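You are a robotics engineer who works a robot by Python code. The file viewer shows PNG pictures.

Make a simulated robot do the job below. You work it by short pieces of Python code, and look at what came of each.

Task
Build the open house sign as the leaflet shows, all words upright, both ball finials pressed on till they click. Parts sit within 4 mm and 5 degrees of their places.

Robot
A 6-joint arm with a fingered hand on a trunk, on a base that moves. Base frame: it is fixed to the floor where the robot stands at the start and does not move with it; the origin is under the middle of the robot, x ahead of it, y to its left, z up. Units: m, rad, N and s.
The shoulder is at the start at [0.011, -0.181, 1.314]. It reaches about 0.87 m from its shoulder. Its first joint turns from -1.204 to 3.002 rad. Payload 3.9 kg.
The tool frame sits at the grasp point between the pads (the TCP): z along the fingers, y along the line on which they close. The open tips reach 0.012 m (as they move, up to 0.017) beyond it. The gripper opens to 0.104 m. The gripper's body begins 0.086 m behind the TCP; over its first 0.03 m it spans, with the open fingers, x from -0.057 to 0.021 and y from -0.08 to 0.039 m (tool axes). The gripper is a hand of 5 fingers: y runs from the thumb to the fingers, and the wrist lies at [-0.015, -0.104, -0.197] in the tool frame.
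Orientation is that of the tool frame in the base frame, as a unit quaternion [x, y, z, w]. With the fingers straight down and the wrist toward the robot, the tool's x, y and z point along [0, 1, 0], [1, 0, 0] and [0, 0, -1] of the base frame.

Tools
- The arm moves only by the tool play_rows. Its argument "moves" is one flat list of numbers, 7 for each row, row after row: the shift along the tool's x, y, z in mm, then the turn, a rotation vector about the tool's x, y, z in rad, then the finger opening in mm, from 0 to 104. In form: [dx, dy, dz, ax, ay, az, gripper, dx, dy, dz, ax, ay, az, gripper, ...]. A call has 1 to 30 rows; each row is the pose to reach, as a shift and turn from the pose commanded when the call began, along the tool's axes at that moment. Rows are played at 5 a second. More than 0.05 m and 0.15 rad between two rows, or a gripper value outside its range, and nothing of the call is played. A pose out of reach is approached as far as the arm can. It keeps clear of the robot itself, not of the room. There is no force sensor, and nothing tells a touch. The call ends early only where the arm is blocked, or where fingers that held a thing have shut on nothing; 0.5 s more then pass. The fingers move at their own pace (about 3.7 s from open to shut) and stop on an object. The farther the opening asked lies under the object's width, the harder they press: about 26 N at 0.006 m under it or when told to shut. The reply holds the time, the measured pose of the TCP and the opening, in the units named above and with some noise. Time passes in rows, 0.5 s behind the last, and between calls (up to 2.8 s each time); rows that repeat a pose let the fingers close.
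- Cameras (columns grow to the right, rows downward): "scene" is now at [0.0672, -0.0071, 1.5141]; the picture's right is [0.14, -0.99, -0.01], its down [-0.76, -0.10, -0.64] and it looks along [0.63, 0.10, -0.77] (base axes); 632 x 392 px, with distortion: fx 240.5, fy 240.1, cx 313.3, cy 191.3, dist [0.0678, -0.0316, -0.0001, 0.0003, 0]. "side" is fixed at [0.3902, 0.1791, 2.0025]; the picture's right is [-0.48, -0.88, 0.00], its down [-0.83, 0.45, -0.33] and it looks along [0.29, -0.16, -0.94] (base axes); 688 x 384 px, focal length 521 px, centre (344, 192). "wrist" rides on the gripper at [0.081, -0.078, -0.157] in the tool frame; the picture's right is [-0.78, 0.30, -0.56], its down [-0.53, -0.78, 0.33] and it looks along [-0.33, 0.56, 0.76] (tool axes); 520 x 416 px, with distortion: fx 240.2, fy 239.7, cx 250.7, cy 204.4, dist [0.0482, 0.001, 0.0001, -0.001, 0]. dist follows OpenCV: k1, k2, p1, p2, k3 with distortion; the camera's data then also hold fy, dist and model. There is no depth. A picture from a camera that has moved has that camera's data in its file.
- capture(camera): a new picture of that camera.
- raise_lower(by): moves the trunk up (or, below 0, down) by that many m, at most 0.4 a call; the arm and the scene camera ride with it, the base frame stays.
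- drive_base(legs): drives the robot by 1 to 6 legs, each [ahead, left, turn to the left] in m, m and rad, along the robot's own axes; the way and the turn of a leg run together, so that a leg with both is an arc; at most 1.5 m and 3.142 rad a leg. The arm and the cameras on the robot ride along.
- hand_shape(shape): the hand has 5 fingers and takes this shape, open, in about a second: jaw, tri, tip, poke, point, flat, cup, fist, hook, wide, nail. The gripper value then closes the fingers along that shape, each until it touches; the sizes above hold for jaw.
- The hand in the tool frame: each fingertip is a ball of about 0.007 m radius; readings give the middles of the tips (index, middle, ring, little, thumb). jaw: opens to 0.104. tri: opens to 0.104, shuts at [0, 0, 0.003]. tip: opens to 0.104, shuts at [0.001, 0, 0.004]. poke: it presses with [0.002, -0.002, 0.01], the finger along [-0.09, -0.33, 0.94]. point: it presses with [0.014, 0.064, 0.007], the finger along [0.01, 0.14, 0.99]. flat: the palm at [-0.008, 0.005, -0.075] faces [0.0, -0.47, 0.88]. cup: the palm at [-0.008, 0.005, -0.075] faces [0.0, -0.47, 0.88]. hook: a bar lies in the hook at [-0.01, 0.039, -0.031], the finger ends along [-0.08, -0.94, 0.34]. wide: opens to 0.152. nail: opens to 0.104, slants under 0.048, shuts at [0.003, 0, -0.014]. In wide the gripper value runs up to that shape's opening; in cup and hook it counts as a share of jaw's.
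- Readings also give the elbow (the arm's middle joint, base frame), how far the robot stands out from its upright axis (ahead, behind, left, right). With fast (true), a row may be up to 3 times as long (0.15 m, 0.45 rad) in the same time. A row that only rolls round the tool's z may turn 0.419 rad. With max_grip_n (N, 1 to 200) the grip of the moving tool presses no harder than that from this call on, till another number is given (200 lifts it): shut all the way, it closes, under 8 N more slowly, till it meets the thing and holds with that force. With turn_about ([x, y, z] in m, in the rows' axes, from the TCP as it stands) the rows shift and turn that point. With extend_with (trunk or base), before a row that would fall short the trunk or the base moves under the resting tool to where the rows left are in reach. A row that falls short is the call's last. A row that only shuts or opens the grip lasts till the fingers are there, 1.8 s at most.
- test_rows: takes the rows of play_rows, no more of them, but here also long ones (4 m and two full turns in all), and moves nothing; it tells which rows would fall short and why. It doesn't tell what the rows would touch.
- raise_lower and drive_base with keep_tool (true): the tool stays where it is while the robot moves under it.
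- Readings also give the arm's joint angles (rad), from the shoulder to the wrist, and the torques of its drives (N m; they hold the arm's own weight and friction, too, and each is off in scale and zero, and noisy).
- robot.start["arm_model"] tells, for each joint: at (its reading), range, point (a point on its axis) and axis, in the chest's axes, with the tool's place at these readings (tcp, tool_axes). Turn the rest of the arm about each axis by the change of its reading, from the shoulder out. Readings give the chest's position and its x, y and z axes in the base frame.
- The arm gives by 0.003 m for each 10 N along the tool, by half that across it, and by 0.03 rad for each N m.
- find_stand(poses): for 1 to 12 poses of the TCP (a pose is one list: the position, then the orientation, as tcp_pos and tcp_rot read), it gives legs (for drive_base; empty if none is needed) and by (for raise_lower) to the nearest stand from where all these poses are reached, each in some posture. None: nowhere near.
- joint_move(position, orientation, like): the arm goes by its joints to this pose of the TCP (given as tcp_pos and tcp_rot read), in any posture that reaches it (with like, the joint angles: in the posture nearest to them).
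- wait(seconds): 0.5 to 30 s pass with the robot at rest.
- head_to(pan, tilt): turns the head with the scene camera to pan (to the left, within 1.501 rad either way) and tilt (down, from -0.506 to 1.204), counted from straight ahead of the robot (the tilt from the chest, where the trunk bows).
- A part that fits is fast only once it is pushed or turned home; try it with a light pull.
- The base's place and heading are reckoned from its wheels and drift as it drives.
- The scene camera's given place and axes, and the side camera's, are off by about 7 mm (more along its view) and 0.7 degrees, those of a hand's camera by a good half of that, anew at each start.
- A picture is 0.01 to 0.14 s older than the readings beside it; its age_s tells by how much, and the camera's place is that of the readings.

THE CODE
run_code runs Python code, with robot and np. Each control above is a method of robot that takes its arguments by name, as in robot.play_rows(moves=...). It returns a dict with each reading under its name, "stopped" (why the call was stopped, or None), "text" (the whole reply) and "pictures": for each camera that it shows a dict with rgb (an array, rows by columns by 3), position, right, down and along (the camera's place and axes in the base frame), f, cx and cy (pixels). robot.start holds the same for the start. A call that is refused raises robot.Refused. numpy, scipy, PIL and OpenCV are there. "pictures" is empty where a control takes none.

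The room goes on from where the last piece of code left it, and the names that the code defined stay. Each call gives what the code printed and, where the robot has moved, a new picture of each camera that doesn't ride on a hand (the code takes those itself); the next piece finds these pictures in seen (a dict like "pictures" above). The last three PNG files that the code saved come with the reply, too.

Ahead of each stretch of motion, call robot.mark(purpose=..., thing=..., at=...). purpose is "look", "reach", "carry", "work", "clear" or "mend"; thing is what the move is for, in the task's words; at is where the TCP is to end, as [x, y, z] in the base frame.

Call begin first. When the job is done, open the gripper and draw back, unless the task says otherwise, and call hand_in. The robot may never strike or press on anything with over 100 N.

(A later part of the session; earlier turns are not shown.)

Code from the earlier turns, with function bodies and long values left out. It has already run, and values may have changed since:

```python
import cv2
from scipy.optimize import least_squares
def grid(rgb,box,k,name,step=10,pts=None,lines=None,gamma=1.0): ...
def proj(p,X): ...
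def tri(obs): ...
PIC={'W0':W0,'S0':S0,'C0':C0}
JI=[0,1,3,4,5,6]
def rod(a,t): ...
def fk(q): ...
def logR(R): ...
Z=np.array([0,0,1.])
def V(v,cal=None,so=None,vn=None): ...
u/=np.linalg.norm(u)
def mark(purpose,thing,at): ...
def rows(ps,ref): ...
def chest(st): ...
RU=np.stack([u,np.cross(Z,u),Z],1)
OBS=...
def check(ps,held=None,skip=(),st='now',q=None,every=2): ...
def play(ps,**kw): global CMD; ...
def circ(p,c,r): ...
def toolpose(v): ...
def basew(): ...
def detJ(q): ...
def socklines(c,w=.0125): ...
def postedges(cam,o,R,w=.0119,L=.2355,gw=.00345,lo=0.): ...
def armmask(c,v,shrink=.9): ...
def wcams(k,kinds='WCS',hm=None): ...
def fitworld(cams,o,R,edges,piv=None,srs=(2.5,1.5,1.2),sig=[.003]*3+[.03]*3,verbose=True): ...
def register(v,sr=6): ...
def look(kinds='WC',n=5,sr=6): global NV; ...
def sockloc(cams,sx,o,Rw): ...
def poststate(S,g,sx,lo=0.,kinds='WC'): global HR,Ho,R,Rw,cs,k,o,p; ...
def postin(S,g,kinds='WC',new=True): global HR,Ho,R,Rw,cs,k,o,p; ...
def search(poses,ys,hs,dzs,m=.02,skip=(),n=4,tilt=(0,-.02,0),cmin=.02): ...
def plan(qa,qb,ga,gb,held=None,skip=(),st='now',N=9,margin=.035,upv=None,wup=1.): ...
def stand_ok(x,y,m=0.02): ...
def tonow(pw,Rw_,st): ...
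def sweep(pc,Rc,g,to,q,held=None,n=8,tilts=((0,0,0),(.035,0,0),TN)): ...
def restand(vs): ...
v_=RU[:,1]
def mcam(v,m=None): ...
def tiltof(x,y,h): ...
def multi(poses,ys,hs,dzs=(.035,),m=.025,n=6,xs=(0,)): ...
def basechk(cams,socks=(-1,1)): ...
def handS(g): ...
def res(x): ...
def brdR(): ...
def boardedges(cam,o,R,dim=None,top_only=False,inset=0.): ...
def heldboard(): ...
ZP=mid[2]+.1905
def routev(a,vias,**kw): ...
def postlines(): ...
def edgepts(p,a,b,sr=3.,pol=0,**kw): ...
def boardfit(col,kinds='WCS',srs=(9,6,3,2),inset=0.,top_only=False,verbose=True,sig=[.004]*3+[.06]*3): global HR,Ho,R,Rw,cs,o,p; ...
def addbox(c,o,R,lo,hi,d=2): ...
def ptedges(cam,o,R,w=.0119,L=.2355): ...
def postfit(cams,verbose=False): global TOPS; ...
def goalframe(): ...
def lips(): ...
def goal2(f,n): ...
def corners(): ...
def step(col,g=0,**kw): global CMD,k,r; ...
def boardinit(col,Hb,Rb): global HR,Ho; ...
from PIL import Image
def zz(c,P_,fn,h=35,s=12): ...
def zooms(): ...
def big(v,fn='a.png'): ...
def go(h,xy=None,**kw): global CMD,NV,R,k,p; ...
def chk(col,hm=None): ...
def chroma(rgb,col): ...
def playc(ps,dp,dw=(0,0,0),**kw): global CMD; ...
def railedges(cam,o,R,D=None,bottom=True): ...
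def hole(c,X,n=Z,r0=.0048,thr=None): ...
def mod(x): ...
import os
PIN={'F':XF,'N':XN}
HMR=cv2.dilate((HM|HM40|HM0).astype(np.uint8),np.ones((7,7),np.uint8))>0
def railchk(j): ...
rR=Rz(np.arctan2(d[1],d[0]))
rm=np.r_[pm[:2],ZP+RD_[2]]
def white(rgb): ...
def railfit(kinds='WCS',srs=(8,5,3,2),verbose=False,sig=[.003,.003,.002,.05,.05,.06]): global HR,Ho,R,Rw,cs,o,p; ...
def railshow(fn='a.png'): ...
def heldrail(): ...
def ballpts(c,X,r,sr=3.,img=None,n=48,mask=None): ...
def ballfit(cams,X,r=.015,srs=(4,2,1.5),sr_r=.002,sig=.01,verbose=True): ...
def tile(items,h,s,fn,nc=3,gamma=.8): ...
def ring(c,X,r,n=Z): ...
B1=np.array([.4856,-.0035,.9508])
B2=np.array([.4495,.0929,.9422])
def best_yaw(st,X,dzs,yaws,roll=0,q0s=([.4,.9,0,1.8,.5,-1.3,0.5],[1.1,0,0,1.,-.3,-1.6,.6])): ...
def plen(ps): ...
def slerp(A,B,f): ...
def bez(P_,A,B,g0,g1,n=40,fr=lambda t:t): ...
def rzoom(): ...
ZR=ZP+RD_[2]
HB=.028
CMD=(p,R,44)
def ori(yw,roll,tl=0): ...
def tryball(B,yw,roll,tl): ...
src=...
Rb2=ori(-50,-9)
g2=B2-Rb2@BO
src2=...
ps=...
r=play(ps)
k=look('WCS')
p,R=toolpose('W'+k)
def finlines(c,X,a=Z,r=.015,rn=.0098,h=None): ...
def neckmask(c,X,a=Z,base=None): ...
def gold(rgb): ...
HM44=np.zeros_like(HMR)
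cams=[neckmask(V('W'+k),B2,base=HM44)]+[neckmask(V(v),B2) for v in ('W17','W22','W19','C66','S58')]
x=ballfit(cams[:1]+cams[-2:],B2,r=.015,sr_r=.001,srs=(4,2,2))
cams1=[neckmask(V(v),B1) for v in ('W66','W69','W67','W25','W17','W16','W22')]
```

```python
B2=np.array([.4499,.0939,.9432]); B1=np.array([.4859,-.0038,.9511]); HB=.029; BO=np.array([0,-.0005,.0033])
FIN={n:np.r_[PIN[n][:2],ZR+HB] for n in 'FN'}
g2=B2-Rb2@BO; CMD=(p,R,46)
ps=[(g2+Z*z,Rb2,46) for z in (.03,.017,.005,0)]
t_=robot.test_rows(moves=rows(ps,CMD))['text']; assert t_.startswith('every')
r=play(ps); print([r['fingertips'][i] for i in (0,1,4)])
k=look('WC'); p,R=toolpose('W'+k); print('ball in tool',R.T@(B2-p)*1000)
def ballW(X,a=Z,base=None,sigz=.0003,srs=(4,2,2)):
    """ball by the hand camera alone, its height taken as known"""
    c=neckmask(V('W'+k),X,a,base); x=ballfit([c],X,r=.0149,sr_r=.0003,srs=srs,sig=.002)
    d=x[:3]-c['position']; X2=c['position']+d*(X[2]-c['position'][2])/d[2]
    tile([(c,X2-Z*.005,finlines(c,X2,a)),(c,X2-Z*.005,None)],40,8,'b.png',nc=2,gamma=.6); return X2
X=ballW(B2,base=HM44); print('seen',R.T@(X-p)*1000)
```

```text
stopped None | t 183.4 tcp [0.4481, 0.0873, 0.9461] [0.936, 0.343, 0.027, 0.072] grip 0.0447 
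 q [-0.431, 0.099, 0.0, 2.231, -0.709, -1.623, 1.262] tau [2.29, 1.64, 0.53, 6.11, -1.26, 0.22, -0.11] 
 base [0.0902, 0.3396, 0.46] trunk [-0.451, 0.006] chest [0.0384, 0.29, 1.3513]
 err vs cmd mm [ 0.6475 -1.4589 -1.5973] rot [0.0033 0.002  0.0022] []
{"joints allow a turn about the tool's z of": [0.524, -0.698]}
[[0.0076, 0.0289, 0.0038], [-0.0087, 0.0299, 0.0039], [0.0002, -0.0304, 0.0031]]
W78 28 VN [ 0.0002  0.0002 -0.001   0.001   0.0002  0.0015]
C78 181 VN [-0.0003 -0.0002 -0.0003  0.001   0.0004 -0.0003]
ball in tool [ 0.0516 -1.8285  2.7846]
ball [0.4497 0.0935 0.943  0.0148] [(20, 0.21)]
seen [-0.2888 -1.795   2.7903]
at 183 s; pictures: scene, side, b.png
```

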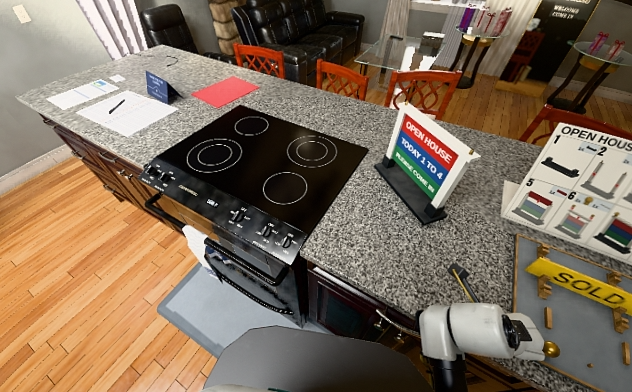

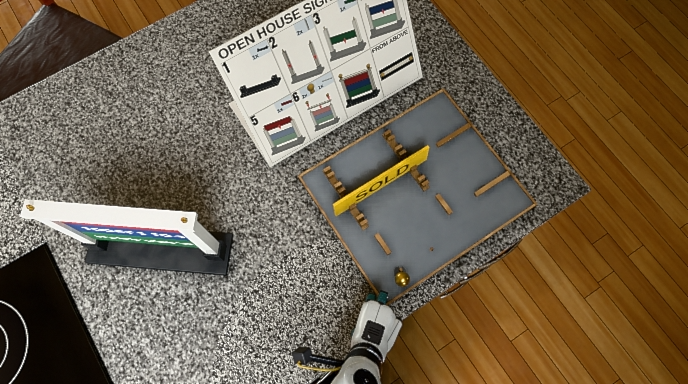

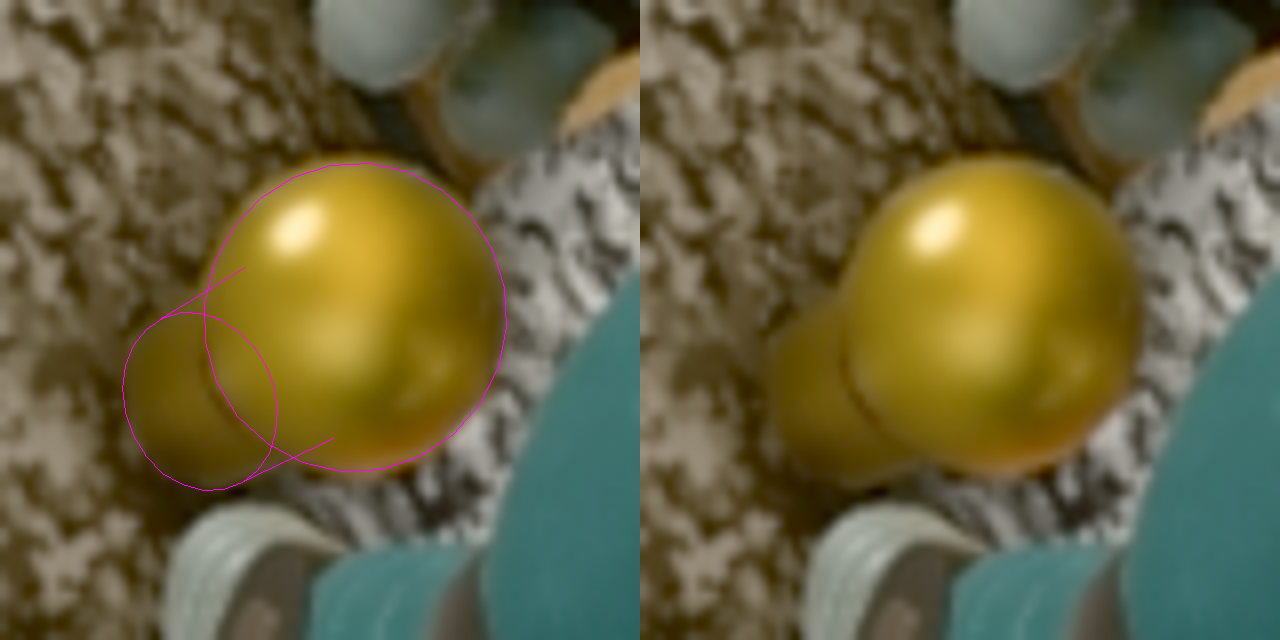

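```python
CMD=(p,R,46); pg=p-R[:,1]*.0008+Z*.0004
r=play([(pg,R,42),(pg,R,0)],max_grip_n=8); print([r['fingertips'][i] for i in (0,1,4)])
k=look('WC'); p,R=toolpose('W'+k); print('ball in tool',R.T@(B2-p)*1000)
c=V('W'+k); tile([(c,B2-Z*.005,finlines(c,B2)),(c,B2-Z*.005,None)],40,8,'b.png',nc=2,gamma=.6)
```

```text
stopped None | t 185.3 tcp [0.4482, 0.0877, 0.9458] [0.936, 0.343, 0.027, 0.073] grip 0.0239 
 q [-0.431, 0.098, 0.0, 2.231, -0.712, -1.621, 1.262] tau [2.33, 1.3, 0.47, 5.77, -1.18, 0.23, -0.11] 
 base [0.0902, 0.3396, 0.46] trunk [-0.451, 0.006] chest [0.0384, 0.29, 1.3513]
 err vs cmd mm [ 0.3933 -0.5645 -1.8701] rot [ 0.0011 -0.0007 -0.0005] []
{"joints allow a turn about the tool's z of": [0.524, -0.698]}
[[0.0093, 0.0175, 0.0043], [-0.0093, 0.0187, 0.0024], [-0.0002, -0.0198, 0.0026]]
W79 28 VN [ 0.0002  0.0002 -0.0008  0.0012  0.0001  0.0019]
C79 182 VN [-0.0002 -0.0001 -0.0003  0.001   0.0004 -0.0003]
ball in tool [-0.1615 -1.6566  2.4632]
at 185 s; pictures: scene, side, b.png
```

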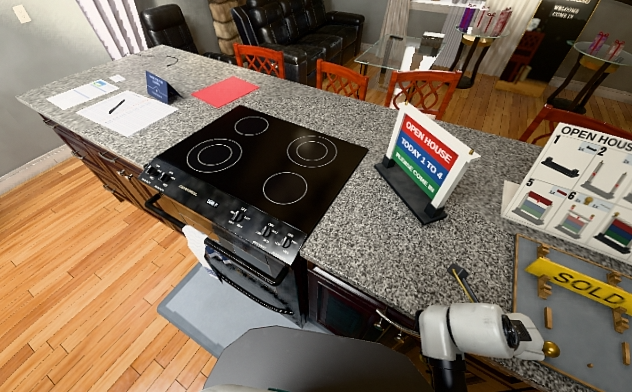

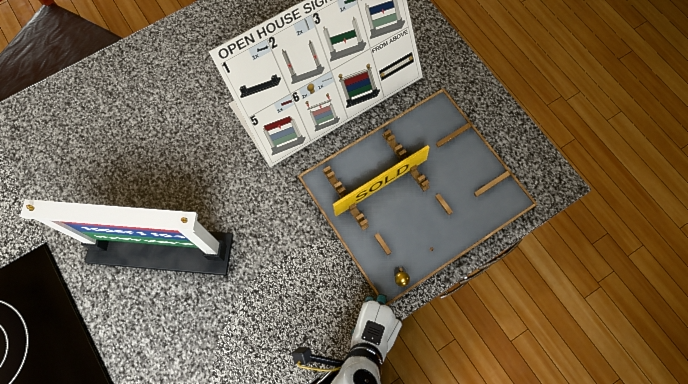

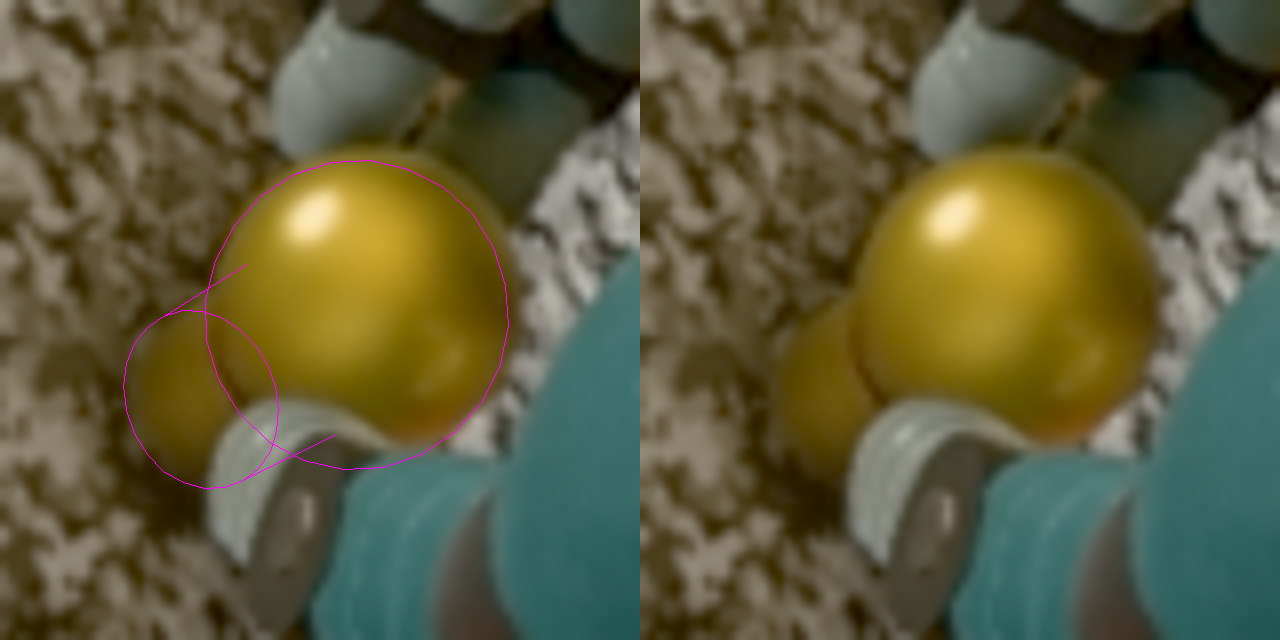

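```python
def finmodel(c,X,a,r=.015,rn=.0097):
    """outline points (3D), outward directions (3D) of ball, neck sides and foot rim as camera c sees them"""
    d=X-c['position']; D=np.linalg.norm(d); d/=D; s=np.cross(a,d); sn=np.linalg.norm(s); s/=sn; w=np.cross(d,s); re=r/np.sqrt(1-(r/D)**2); f=np.cross(a,s)
    if f@d>0: f=-f
    P_=[];N_=[]
    for t in np.radians(np.linspace(-128,128,40)):
        n=np.cos(t)*w+np.sin(t)*s; P_.append(X+re*n); N_.append(n)
    for t in np.radians(np.linspace(-90,90,19)):
        n=np.cos(t)*f+np.sin(t)*s; P_.append(X-a*HB+rn*n); N_.append(-np.cos(t)*w+np.sin(t)*s*np.sqrt(1-sn**2))
    for sg in (-1,1):
        for h in (.022,.0245,.027): P_.append(X-a*h+sg*rn*s); N_.append(sg*s)
    return np.array(P_),np.array(N_)
def thumbmask(rgb):
    a=cv2.GaussianBlur(rgb.astype(np.float32),(0,0),.7); m=np.zeros(rgb.shape[:2],np.uint8)
    cv2.fillConvexPoly(m,np.array([(223,276),(226,267),(232,263),(240,263),(248,267),(258,266),(300,330),(222,330)]),1); return m>0
def finfit(cams,X,a,sig=(.001,.001,.001),sa=.05,srs=(3,2,1.5),verbose=True,frame=np.eye(3)):
    e1=np.cross(a,[1,0,0.]); e1/=np.linalg.norm(e1); e2=np.cross(a,e1); sg=np.r_[sig,sa,sa]; y=np.zeros(5)
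    def Pq(y): x=y*sg; b=a+x[3]*e1+x[4]*e2; return X+frame@x[:3],b/np.linalg.norm(b)
    for sr in srs:
        obs=[]
        for c in cams:
            g=gold(c['rgb']); P_,N_=finmodel(c,*Pq(y)); q=proj(c,P_); e=proj(c,P_+N_*.001)-q; e/=np.linalg.norm(e,axis=1)[:,None]; ss=np.arange(-sr-1,sr+1.01,.25); I=[];Q=[]
            for i in range(len(q)):
                uv=(q[i]+ss[:,None]*e[i]).astype(np.float32); H,W_=g.shape
                if uv.min()<1 or uv[:,0].max()>W_-2 or uv[:,1].max()>H-2: continue
                if c.get('mask') is not None and c['mask'][uv[:,1].round().astype(int),uv[:,0].round().astype(int)].any(): continue
                s=cv2.remap(g,uv[None,:,0],uv[None,:,1],cv2.INTER_LINEAR)[0]; ds=-(s[4:]-s[:-4]); j=ds.argmax()
                if ds[j]<9: continue
                w=np.clip(ds-ds[j]*.4,0,None); w[np.abs(np.arange(len(w))-j)>8]=0; I.append(i); Q.append(q[i]+e[i]*(w@ss[2:-2])/w.sum())
            obs.append((I,np.array(Q).reshape(-1,2),e[I]))
        def res(z,full=False):
            rr=[((proj(c,finmodel(c,*Pq(z[:5]))[0])[I]-Q)*E).sum(1)/.4+z[5+i] for i,(c,(I,Q,E)) in enumerate(zip(cams,obs))]
            return rr if full else np.concatenate(rr+[z])
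        s_=least_squares(res,np.r_[y,np.zeros(len(cams))],loss='cauchy',f_scale=1.5); y=s_.x[:5]
    if verbose: print('finfit',np.round(y*sg*1000,1),np.round(s_.x[5:]*.4,2),[(len(r_),round(float(np.median(np.abs(r_)))*.4,2)) if len(r_) else None for r_ in res(s_.x,True)])
    return Pq(y)
def finheld(n=None,extra=[],show=True,**kw):
    global p,R,Xf,af,Fo,Fa
    p,R=toolpose('W'+k); c=V('W'+k); c['mask']=thumbmask(c['rgb'])
    d=p-c['position']; d/=np.linalg.norm(d); e1=np.cross(d,Z); e1/=np.linalg.norm(e1)
    Xf,af=finfit([c]+extra,p+R@Fo,R@Fa,sig=(.002,.002,.0002),frame=np.stack([e1,np.cross(d,e1),d],1),**kw)
    print('ball in hand',R.T@(Xf-p)*1000,'axis change',R.T@af-Fa); Fo,Fa=R.T@(Xf-p),R.T@af
    print('tool err',(p-CMD[0])@RU*1000,'lean',af@RU)
    if n: print('foot from pin tip',(Xf-af*HB-PIN[n])@RU*1000,'ball from its place',(Xf-FIN[n])@RU*1000)
    if show:
        L=finlines(c,Xf,af)+([ring(c,PIN[n],.0015),ring(c,np.r_[PIN[n][:2],ZR],.0046),ring(c,np.r_[PIN[n][:2],ZR],.0097)] if n else [])
        tile([(c,Xf-Z*.018,L),(c,Xf-Z*.018,None)],42,8,'b.png',nc=2,gamma=.8)
Fo,Fa=R.T@(B2-p),R.T@Z
finheld(); Fo0,Fa0=Fo.copy(),Fa.copy()
def fintool(X,Rref):
    """tool pose that puts the held finial upright with its ball at X, turned least from Rref"""
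    a=Rref@Fa; w=np.cross(a,Z); Rt=(rod(w/np.linalg.norm(w),np.arcsin(np.linalg.norm(w))) if np.linalg.norm(w)>1e-6 else np.eye(3))@Rref; return X-Rt@Fo,Rt
def heldfin(): return np.array([np.r_[Fo,.015],np.r_[Fo-Fa*.02,.012]])
OBS.pop('ball2'); CMD=(p,R,0); RN=ori(-15,-9)
ps=routev(CMD,[(*fintool(FIN['N']+Z*.048-u*.02+v_*.008,RN),0),(*fintool(FIN['N']+Z*.036,RN),0)],pre=[(p+Z*.02,R,0)],qb=[.9,-.05,0,1.6,-.6,-1.85,.4],held=heldfin(),N=14,margin=.045,upv=Fa,wup=.5,vmax=.036); print(len(ps),plen(ps)); q=check(ps,heldfin(),every=1)
print(robot.test_rows(moves=rows(ps,CMD))['text'])
```

```text
finfit [ -0.2  -1.5   0.  -29.4 -36.3] [-0.12] [(49, 0.23)]
ball in hand [-0.6886 -0.4884  1.6439] axis change [0.0088 0.0451 0.0082]
tool err [ 0.0229 -0.7008 -0.6194] lean [-0.004  -0.0465  0.9989]
15 0.4771145971474602
0 [0.451 0.093 0.96 ] [-0.43  0.1   2.29 -0.71 -1.66  1.23] err 0.0000 clear 0.013 counter 16
1 [0.467 0.099 0.981] [-0.37  0.13  2.32 -0.68 -1.7   1.15] err 0.0000 clear 0.033 counter 16
2 [0.492 0.109 1.005] [-0.27  0.15  2.32 -0.66 -1.73  1.05] err 0.0000 clear 0.057 counter 16
3 [0.516 0.121 1.029] [-0.16  0.14  2.31 -0.66 -1.77  0.95] err 0.0000 clear 0.082 counter 16
4 [0.538 0.134 1.054] [-0.04  0.13  2.29 -0.67 -1.8   0.85] err 0.0000 clear 0.107 counter 16
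5 [0.559 0.148 1.08 ] [ 0.08  0.11  2.26 -0.68 -1.82  0.75] err 0.0000 clear 0.128 counter 20
6 [0.579 0.163 1.106] [ 0.2   0.08  2.22 -0.7  -1.84  0.66] err 0.0000 clear 0.121 counter 19
7 [0.598 0.178 1.132] [ 0.32  0.05  2.17 -0.72 -1.85  0.58] err 0.0000 clear 0.110 counter 19
8 [0.617 0.194 1.159] [ 0.42  0.03  2.11 -0.73 -1.86  0.51] err 0.0000 clear 0.109 counter 19
9 [0.635 0.21  1.184] [ 0.53  0.    2.05 -0.73 -1.86  0.44] err 0.0000 clear 0.088 srail 0
10 [0.654 0.229 1.209] [ 0.63 -0.02  1.98 -0.72 -1.86  0.39] err 0.0000 clear 0.068 srail 0
11 [0.673 0.25  1.231] [ 0.73 -0.03  1.89 -0.69 -1.86  0.36] err 0.0000 clear 0.049 srail 16
12 [0.693 0.274 1.249] [ 0.82 -0.04  1.79 -0.64 -1.86  0.34] err 0.0000 clear 0.037 pinN 16
13 [0.711 0.293 1.251] [ 0.87 -0.05  1.69 -0.6  -1.83  0.36] err 0.0000 clear 0.027 pinN 16
14 [0.721 0.3   1.244] [ 0.87 -0.05  1.65 -0.6  -1.79  0.39] err 0.0000 clear 0.019 pinN 16
every row is in reach
fingertips at the last pose, as now bent (base frame): [[0.736, 0.3, 1.243], [0.733, 0.282, 1.244], [0.691, 0.277, 1.302], [0.686, 0.267, 1.306], [0.698, 0.301, 1.236]]
at 185 s; pictures: scene, side, b.png
```

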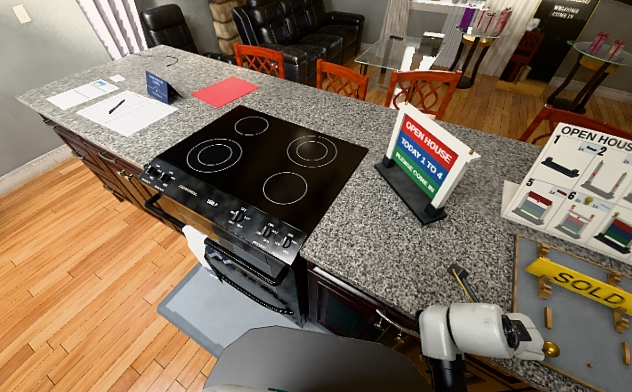

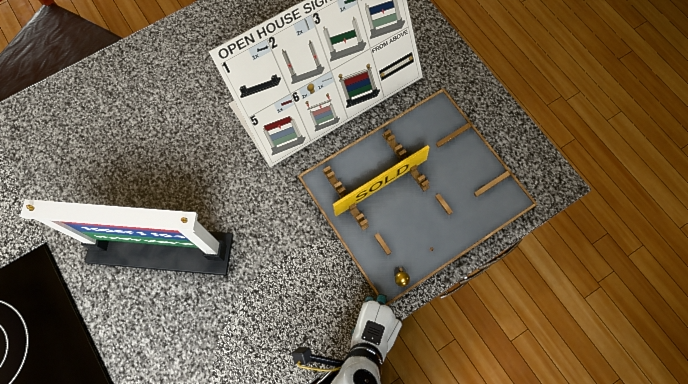

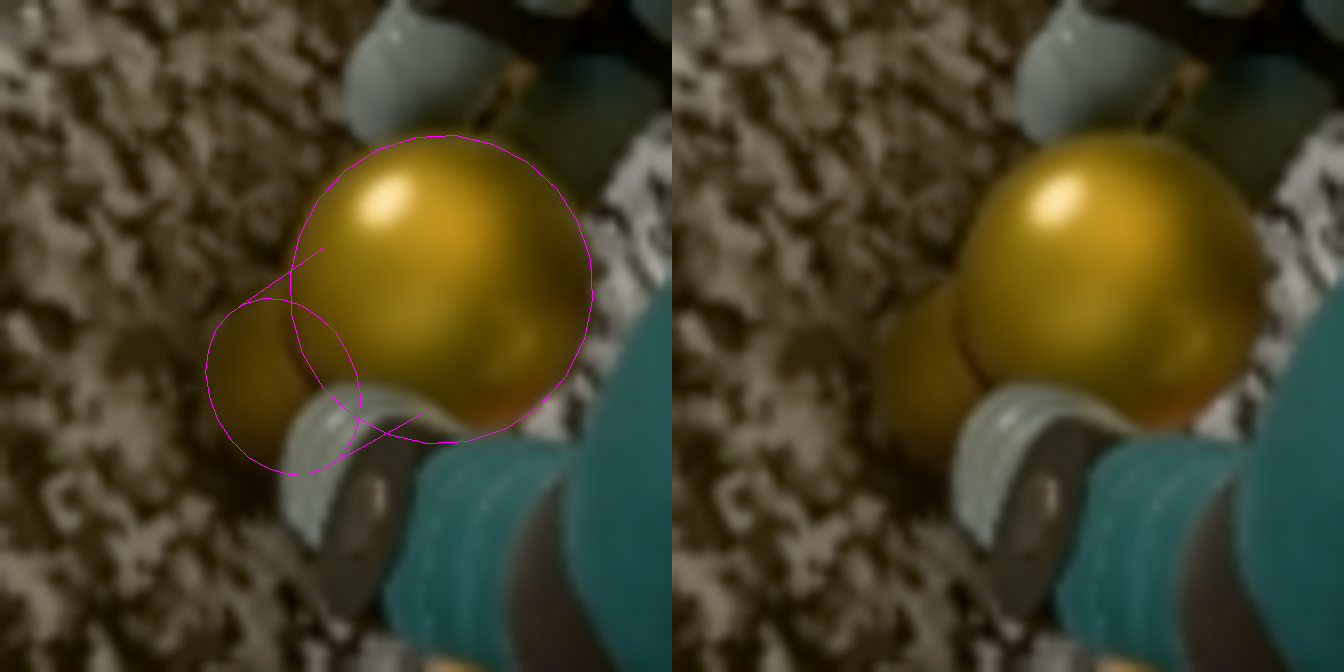

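```python
mark('carry','ball finial',fintool(FIN['N'],RN)[0])
r=playc([(p+Z*.005,R,0)]+ps,(-.002,.003,.003),(.004,.003,-.004)); print([r['fingertips'][i] for i in (0,1,4)])
k=look('WCS'); finheld('N'); big('W'+k)
```

```text
stopped None | t 189.0 tcp [0.7146, 0.2995, 1.248] [0.789, 0.606, 0.065, 0.079] grip 0.0232 
 q [0.876, -0.073, 0.0, 1.635, -0.618, -1.782, 0.384] tau [24.11, -1.18, 0.43, 4.42, -0.76, 0.67, -0.07] 
 base [0.0902, 0.3396, 0.46] trunk [-0.451, 0.006] chest [0.0408, 0.2919, 1.3524]
 err vs cmd mm [-1.4138  1.202   0.1188] rot [-0.0053 -0.0044  0.0032] []
{"joints allow a turn about the tool's z of": [0.698, -1.571]}
[[0.0077, 0.0184, 0.0044], [-0.0079, 0.019, 0.0026], [-0.0007, -0.0193, 0.0029]]
W80 164 VN [ 0.0001 -0.0002 -0.0004 -0.0009  0.0013 -0.0003]
C80 110 VN [-0.0004 -0.0001 -0.0002  0.0011  0.0004 -0.0005]
finfit [ -0.5  -0.3   0.  -11.5 -30.5] [-0.57] [(50, 0.19)]
ball in hand [-0.4034 -0.014   1.5653] axis change [-0.0033  0.0316  0.007 ]
tool err [0.767  6.9668 3.2682] lean [ 0.01   -0.0272  0.9996]
foot from pin tip [ 0.8887  7.4178 25.595 ] ball from its place [ 1.1785  6.6284 39.4452]
at 189 s; pictures: scene, side, b.png, a.png
```

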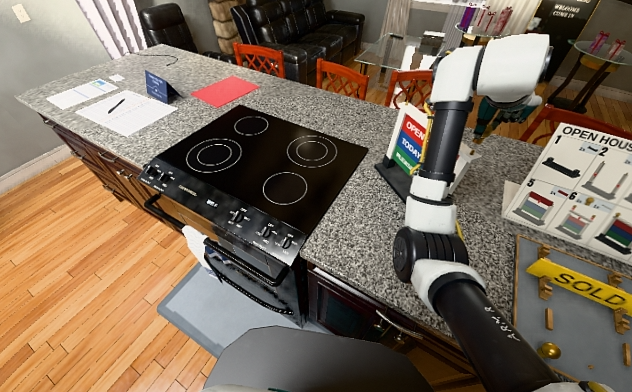

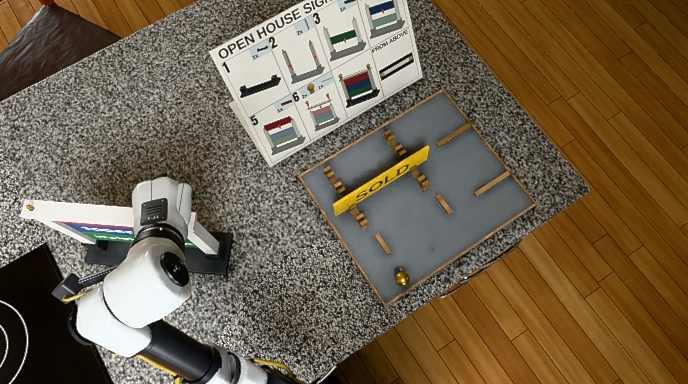

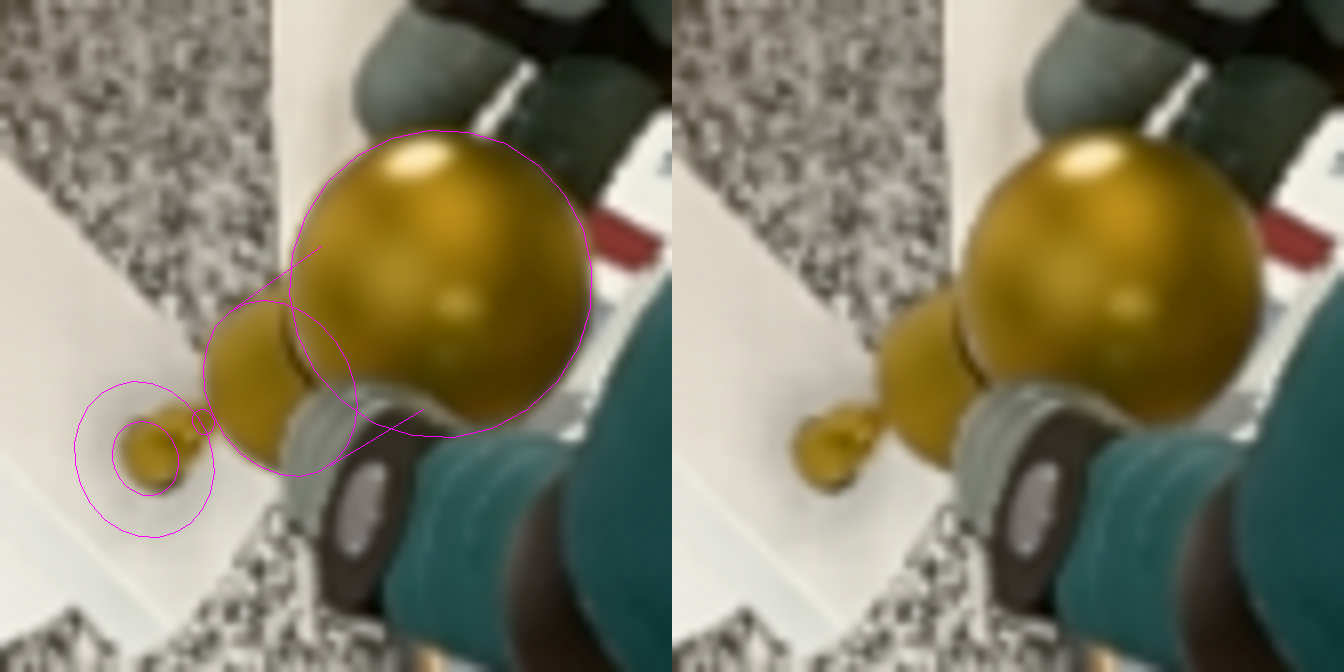

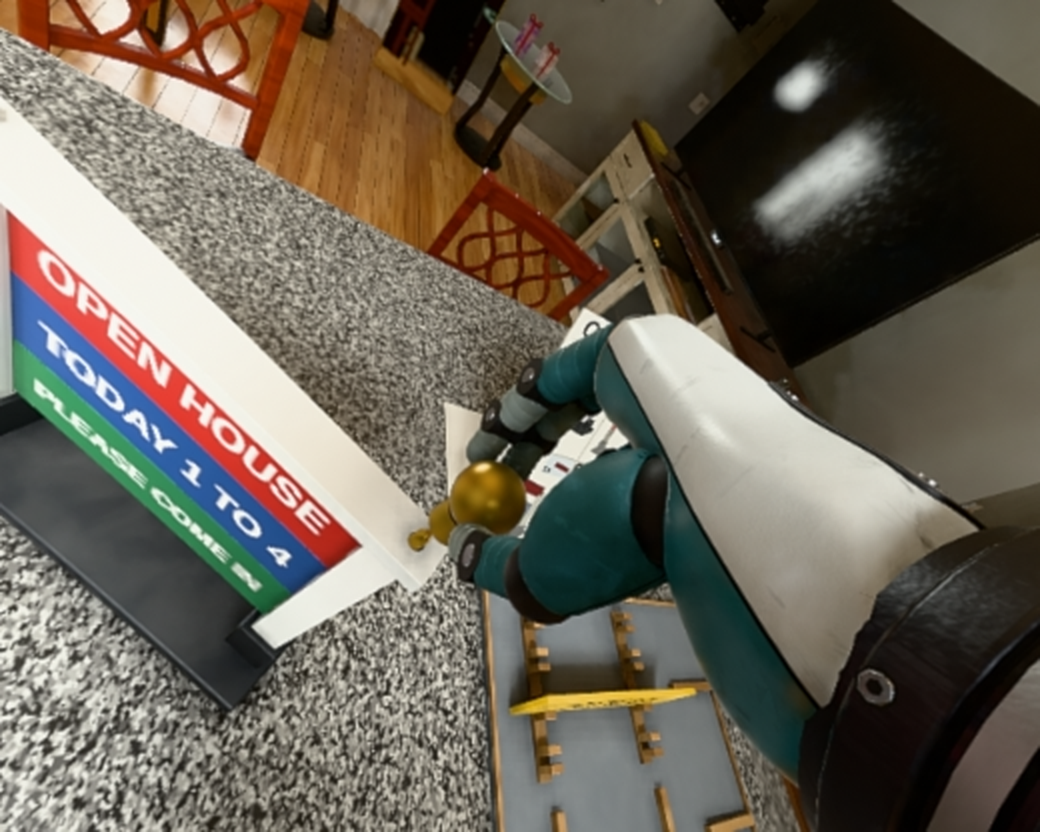

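```python
its=[]
for v,n in (('W80','N'),('W76','N'),('S77','N'),('C77','N'),('W76','F'),('W75','F'),('S77','F'),('S58','N')):
    c=V(v); its.append((c,PIN[n]-Z*.006,[ring(c,PIN[n],.0015),ring(c,PIN[n]-Z*.005,.0035),ring(c,np.r_[PIN[n][:2],ZR],.0035)]))
tile(its,13,12,'a.png',nc=4)
cs=wcams('77','CS',HMR)+wcams('76','W',HMR)+wcams('80','W',HMR)
for c in cs: c['img']=white(c['rgb'])
o_,R_=fitworld(cs,rm,rR,railedges,srs=(3,2,1.5),sig=[.003]*3+[.005,.01,.02]); print((o_-rm)@RU*1000,[(o_+R_[:,0]*s*.1289-PIN[n])@RU*1000 for n,s in (('F',1),('N',-1))])
def blob(c,X,h=9):
    q=proj(c,X[None])[0]; x,y=np.round(q).astype(int); a=c['rgb'][y-h:y+h+1,x-h:x+h+1].astype(float); w=np.clip((a[...,2].max()*.8-a[...,2]),0,None)*(gold(a)>25); yy,xx=np.mgrid[-h:h+1,-h:h+1]; return np.array([x+(w*xx).sum()/w.sum(),y+(w*yy).sum()/w.sum()])
Xm=np.r_[PIN['N'][:2],ZR+.0055]
X,e=tri([(V(v),blob(V(v),Xm,h)) for v,h in (('W80',7),('W76',7),('S77',6),('C77',5))]); print((X-Xm)@RU*1000,e)
```

```text
fit [-0.0001 -0.0006  0.0005  0.0041  0.0023  0.0073] 
 sd [0.0001 0.0001 0.0001 0.0033 0.0046 0.0007] 
 edges [(24, -0.02), (17, -0.06), (22, -0.24), (18, -0.27), (1, 0.62), (3, -0.06), (41, 0.14), (41, 0.16), (35, -0.04), (36, -0.01), (2, 0.22), (7, 0.03), None, (58, -0.08), (12, -0.28), (50, -0.54), (3, -0.17), (18, -0.03), (53, 0.01), (58, 0.05), (52, 0.04), (40, 0.11), (1, 0.31), None]
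[-0.544  -0.2935  0.5206] [array([ -0.5629,   0.6457, -13.4575]), array([ -0.5251,  -1.2328, -13.6178])]
[-0.0441 -0.5661  0.5185] [array([-0.3,  0.2]), array([ 0.8, -0.1]), array([-0.4, -0.3]), array([-0.2,  0.4])]
at 189 s; pictures: a.png
```

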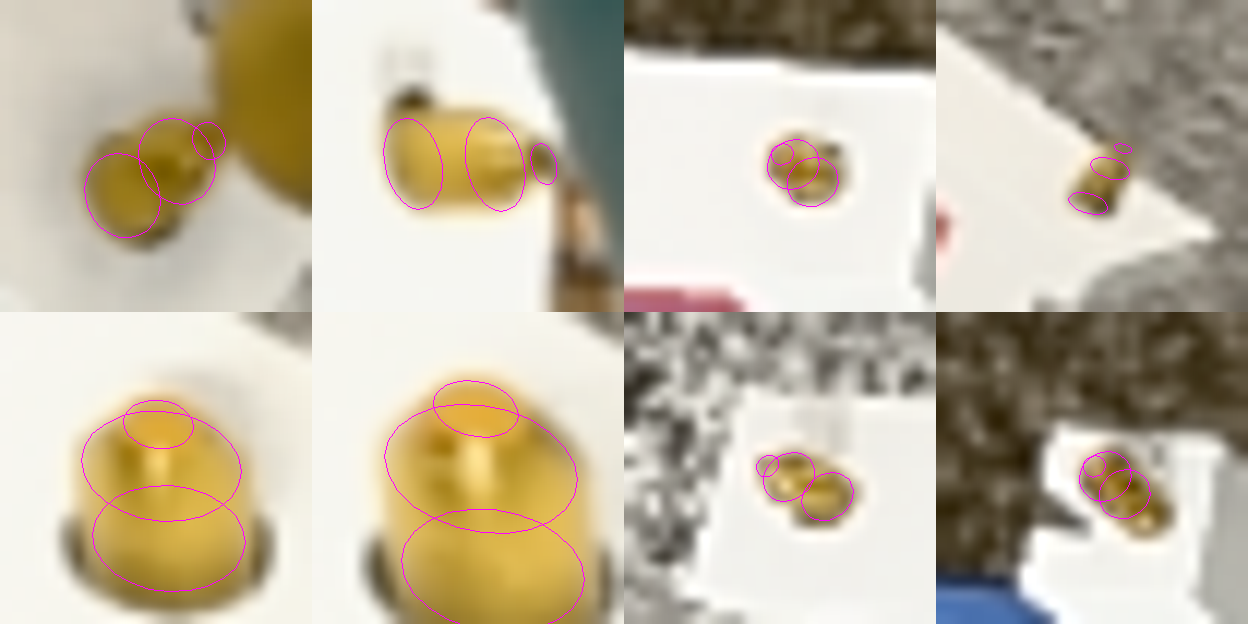

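```python
PIN['N']=PIN['N']-v_*.0005; ZR=ZP+.012; FIN={n:np.r_[PIN[n][:2],ZR+HB] for n in 'FN'}; PH=PIN['N'][2]-ZR; print(PH)
CMD=(p,R,0); Rr=R
ps=[(*fintool(FIN['N']+Z*(PH+x/1000),Rr),0) for x in (20,11,4,1.5)]
ps[0]=(ps[0][0]+v_*.002,slerp(R,ps[0][1],.6),0)
t_=robot.test_rows(moves=rows(ps,CMD))['text']; assert t_.startswith('every')
r=play(ps); print([r['fingertips'][i] for i in (0,1,4)])
k=look('WCS'); finheld('N'); TAU0=np.array(r['joint torques'])
```

```text
0.013362462429307609
stopped None | t 190.6 tcp [0.7208, 0.2929, 1.2236] [0.787, 0.605, 0.072, 0.092] grip 0.0232 
 q [0.806, -0.056, 0.0, 1.651, -0.607, -1.716, 0.408] tau [25.13, -0.05, 0.4, 4.25, -0.66, 0.67, -0.09] 
 base [0.0902, 0.3396, 0.46] trunk [-0.451, 0.006] chest [0.0404, 0.2919, 1.3524]
 err vs cmd mm [ 2.8897 -1.9875 -0.4638] rot [-0.002   0.0019 -0.0011] []
{"joints allow a turn about the tool's z of": [0.873, -1.745]}
[[0.0077, 0.0184, 0.0044], [-0.0079, 0.019, 0.0026], [-0.0007, -0.0193, 0.0029]]
W81 151 VN [ 0.0008  0.0006 -0.0016 -0.0004 -0.      0.0004]
C81 113 VN [-0.0002 -0.0003 -0.0003  0.0009  0.0004 -0.0005]
finfit [ -0.   -0.1   0.  -20.  -30.8] [-0.55] [(48, 0.24)]
ball in hand [-0.4083  0.0792  1.5235] axis change [-0.0114  0.0338  0.0087]
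tool err [-0.6806 -1.2465 -0.4317] lean [ 0.0039 -0.0386  0.9992]
foot from pin tip [-0.7769 -0.2012  1.1522] ball from its place [-0.664  -1.3216 14.4928]
at 191 s; pictures: scene, side, b.png
```

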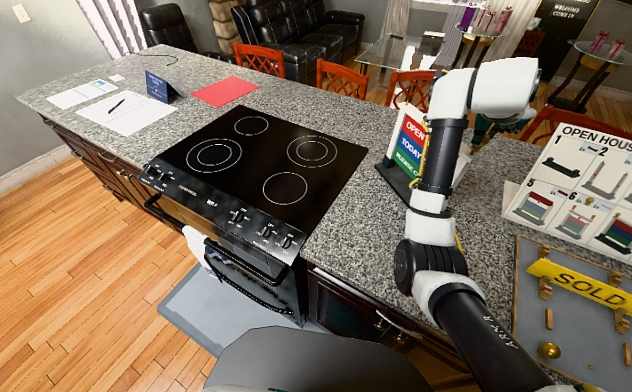

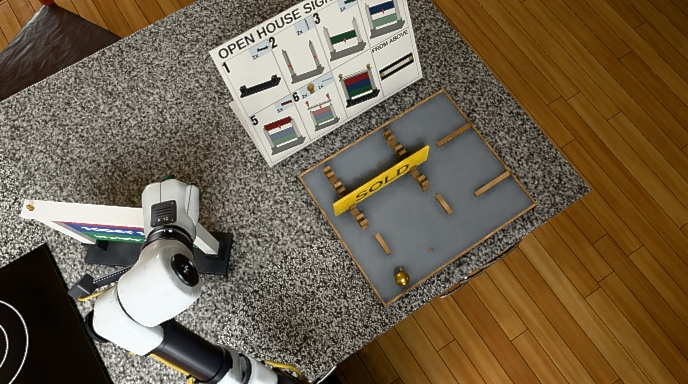

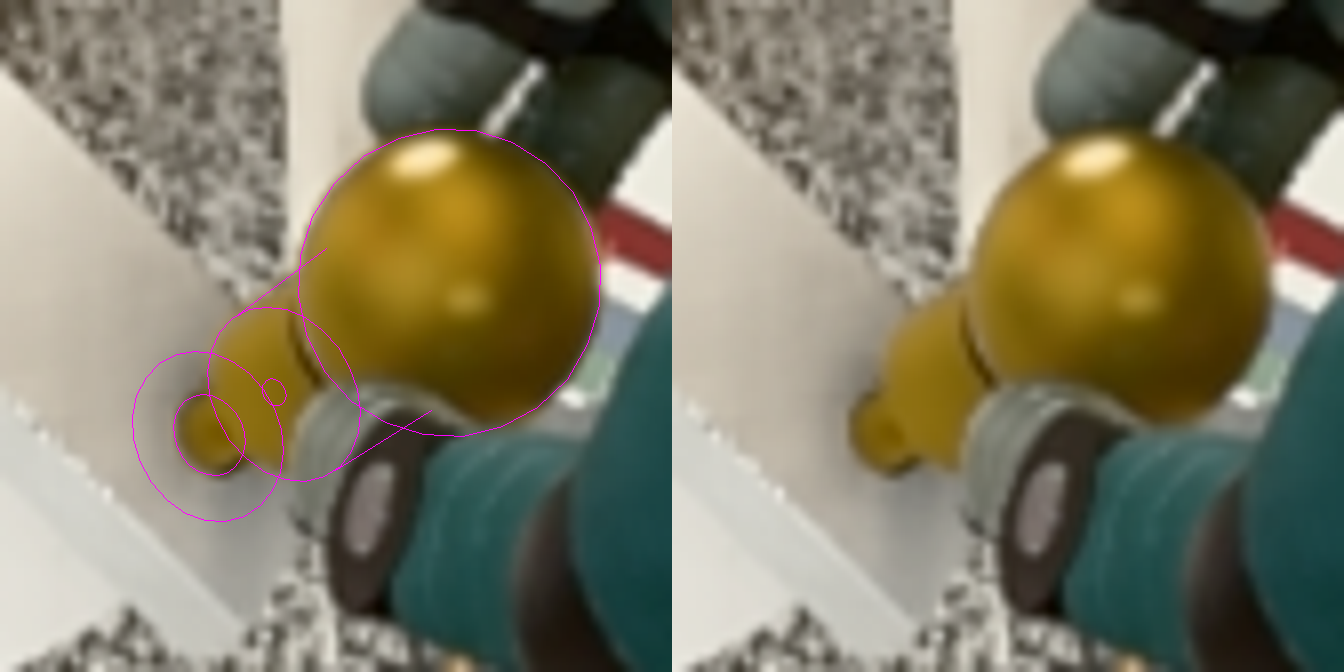

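```python
def crop(v,box=(205,222,275,292),s=9,g=1.):
    a=PIC[v]['rgb'][box[1]:box[3],box[0]:box[2]].astype(float); a=255*(a/255)**g
    return np.array(Image.fromarray(a.astype(np.uint8)).resize((a.shape[1]*s,a.shape[0]*s),Image.BICUBIC))
ims=[]
for v,g in (('W78',.55),('W79',.55),('W80',.8),('W81',.8)):
    pp,RR=toolpose(v); c=V(v); X=B2 if v=='W78' else pp+RR@Fo
    c['mask']=HM44 if v=='W78' else thumbmask(c['rgb']); d=pp-c['position']; d/=np.linalg.norm(d); e1=np.cross(d,Z); e1/=np.linalg.norm(e1)
    A0=toolpose('W78')[1].T@Z
    X,a=finfit([c],X,RR@A0,sig=(.002,.002,.0002),sa=.3,frame=np.stack([e1,np.cross(d,e1),d],1)); print(v,RR.T@(X-pp)*1000,RR.T@a-A0)
    grid(c['rgb'],(205,222,275,292),9,'t.png',lines=finlines(c,X,RR@A0),gamma=g); ims.append(np.array(Image.open('t.png')))
os.remove('t.png'); Image.fromarray(np.vstack([np.hstack(ims[:2]),np.hstack(ims[2:])])).save('a.png'); print(Fa-A0)
```

```text
finfit [ 0.3  0.2  0.  43.1 13.8] [0.01] [(48, 0.28)]
W78 [-0.1338 -2.168   2.8678] [ 0.0172 -0.0414 -0.0055]
finfit [  0.5   0.3   0.  -32.8 -38.2] [-0.13] [(49, 0.24)]
W79 [-0.687  -0.4487  1.6531] [0.008  0.0488 0.0089]
finfit [  0.1   0.1   0.  -15.3 -76.3] [-0.58] [(50, 0.18)]
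W80 [-0.4069 -0.0361  1.5901] [0.005  0.0761 0.015 ]
finfit [  -0.     0.     0.   -38.  -111.3] [-0.56] [(48, 0.22)]
W81 [-0.4088  0.0813  1.5297] [-0.0078  0.1141  0.0248]
[-0.0057  0.1113  0.0241]
at 191 s; pictures: a.png
```

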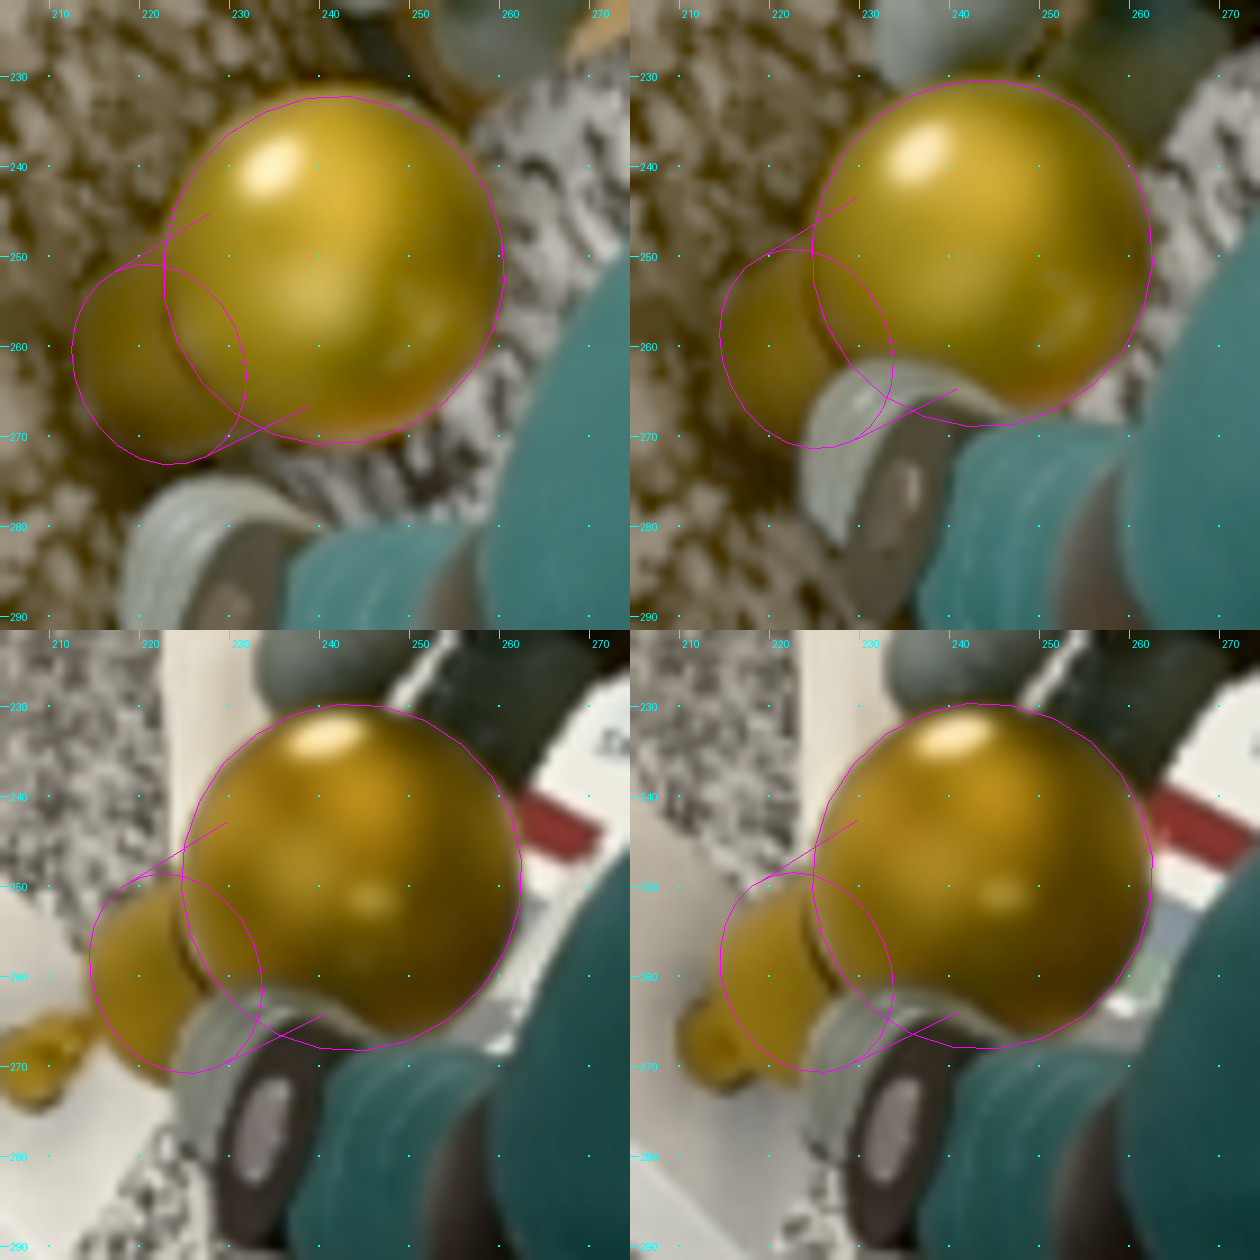

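```python
CMD=(p,R,0); Rt=slerp(R,fintool(FIN['N'],R)[1],.5)
ps=[(FIN['N']+Z*(PH+x/1000)-Rt@Fo-v_*d/1000,Rt,0) for x,d in ((0,.6),(-2.5,.4),(-5.5,.2),(-8.5,0))]
r=play(ps); print([r['fingertips'][i] for i in (0,1,4)])
k=look('WCS'); finheld('N',sa=.02)
def force(r,t0):
    q=np.array(r['joint angles']); a,B,pts,axs=fk(q); J=np.cross(axs,a-pts); cR=chest('now')[1]; dt=(np.array(r['joint torques'])-t0)[JI]; w=1/np.array([1,1,.3,.1,.12,.05])
    F=-cR@np.linalg.lstsq(J*w[:,None],dt*w,rcond=None)[0]; Jz=J@cR.T@Z*w; print('force on hand (u,v,z)',np.round(F@RU,1),'if upright only',round(float(-(Jz@(dt*w))/(Jz@Jz)),1))
force(r,TAU0)
```

```text
stopped None | t 191.7 tcp [0.7184, 0.296, 1.2131] [0.787, 0.604, 0.074, 0.099] grip 0.0237 
 q [0.773, -0.068, 0.0, 1.662, -0.63, -1.679, 0.415] tau [24.09, -0.15, 0.43, 4.85, -0.74, 0.7, -0.11] 
 base [0.0902, 0.3396, 0.46] trunk [-0.451, 0.006] chest [0.0403, 0.2919, 1.3524]
 err vs cmd mm [ 0.584   1.0776 -0.889 ] rot [ 0.0003  0.0037 -0.0028] []
{"joints allow a turn about the tool's z of": [0.873, -1.745]}
[[0.0077, 0.0184, 0.0044], [-0.0093, 0.019, 0.004], [-0.0007, -0.0193, 0.0029]]
W82 138 VN [ 0.0015  0.0006 -0.0013  0.0017 -0.0003  0.0013]
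C82 114 VN [-0.0002 -0.0003 -0.0003  0.0008  0.0004 -0.0005]
finfit [ 0.2 -0.1  0.  -6.2  2.8] [-0.55] [(50, 0.14)]
ball in hand [-0.6253  0.0092  1.4601] axis change [-0.0067 -0.001  -0.0002]
tool err [-0.1819 -0.2438  0.0461] lean [-0.0034 -0.0205  0.9998]
foot from pin tip [-0.3192  0.3593 -8.4024] ball from its place [-0.4171 -0.2352  4.9538]
force on hand (u,v,z) [ 0.5 -0.9 -1.1] if upright only -0.7
at 192 s; pictures: scene, side, b.png
```

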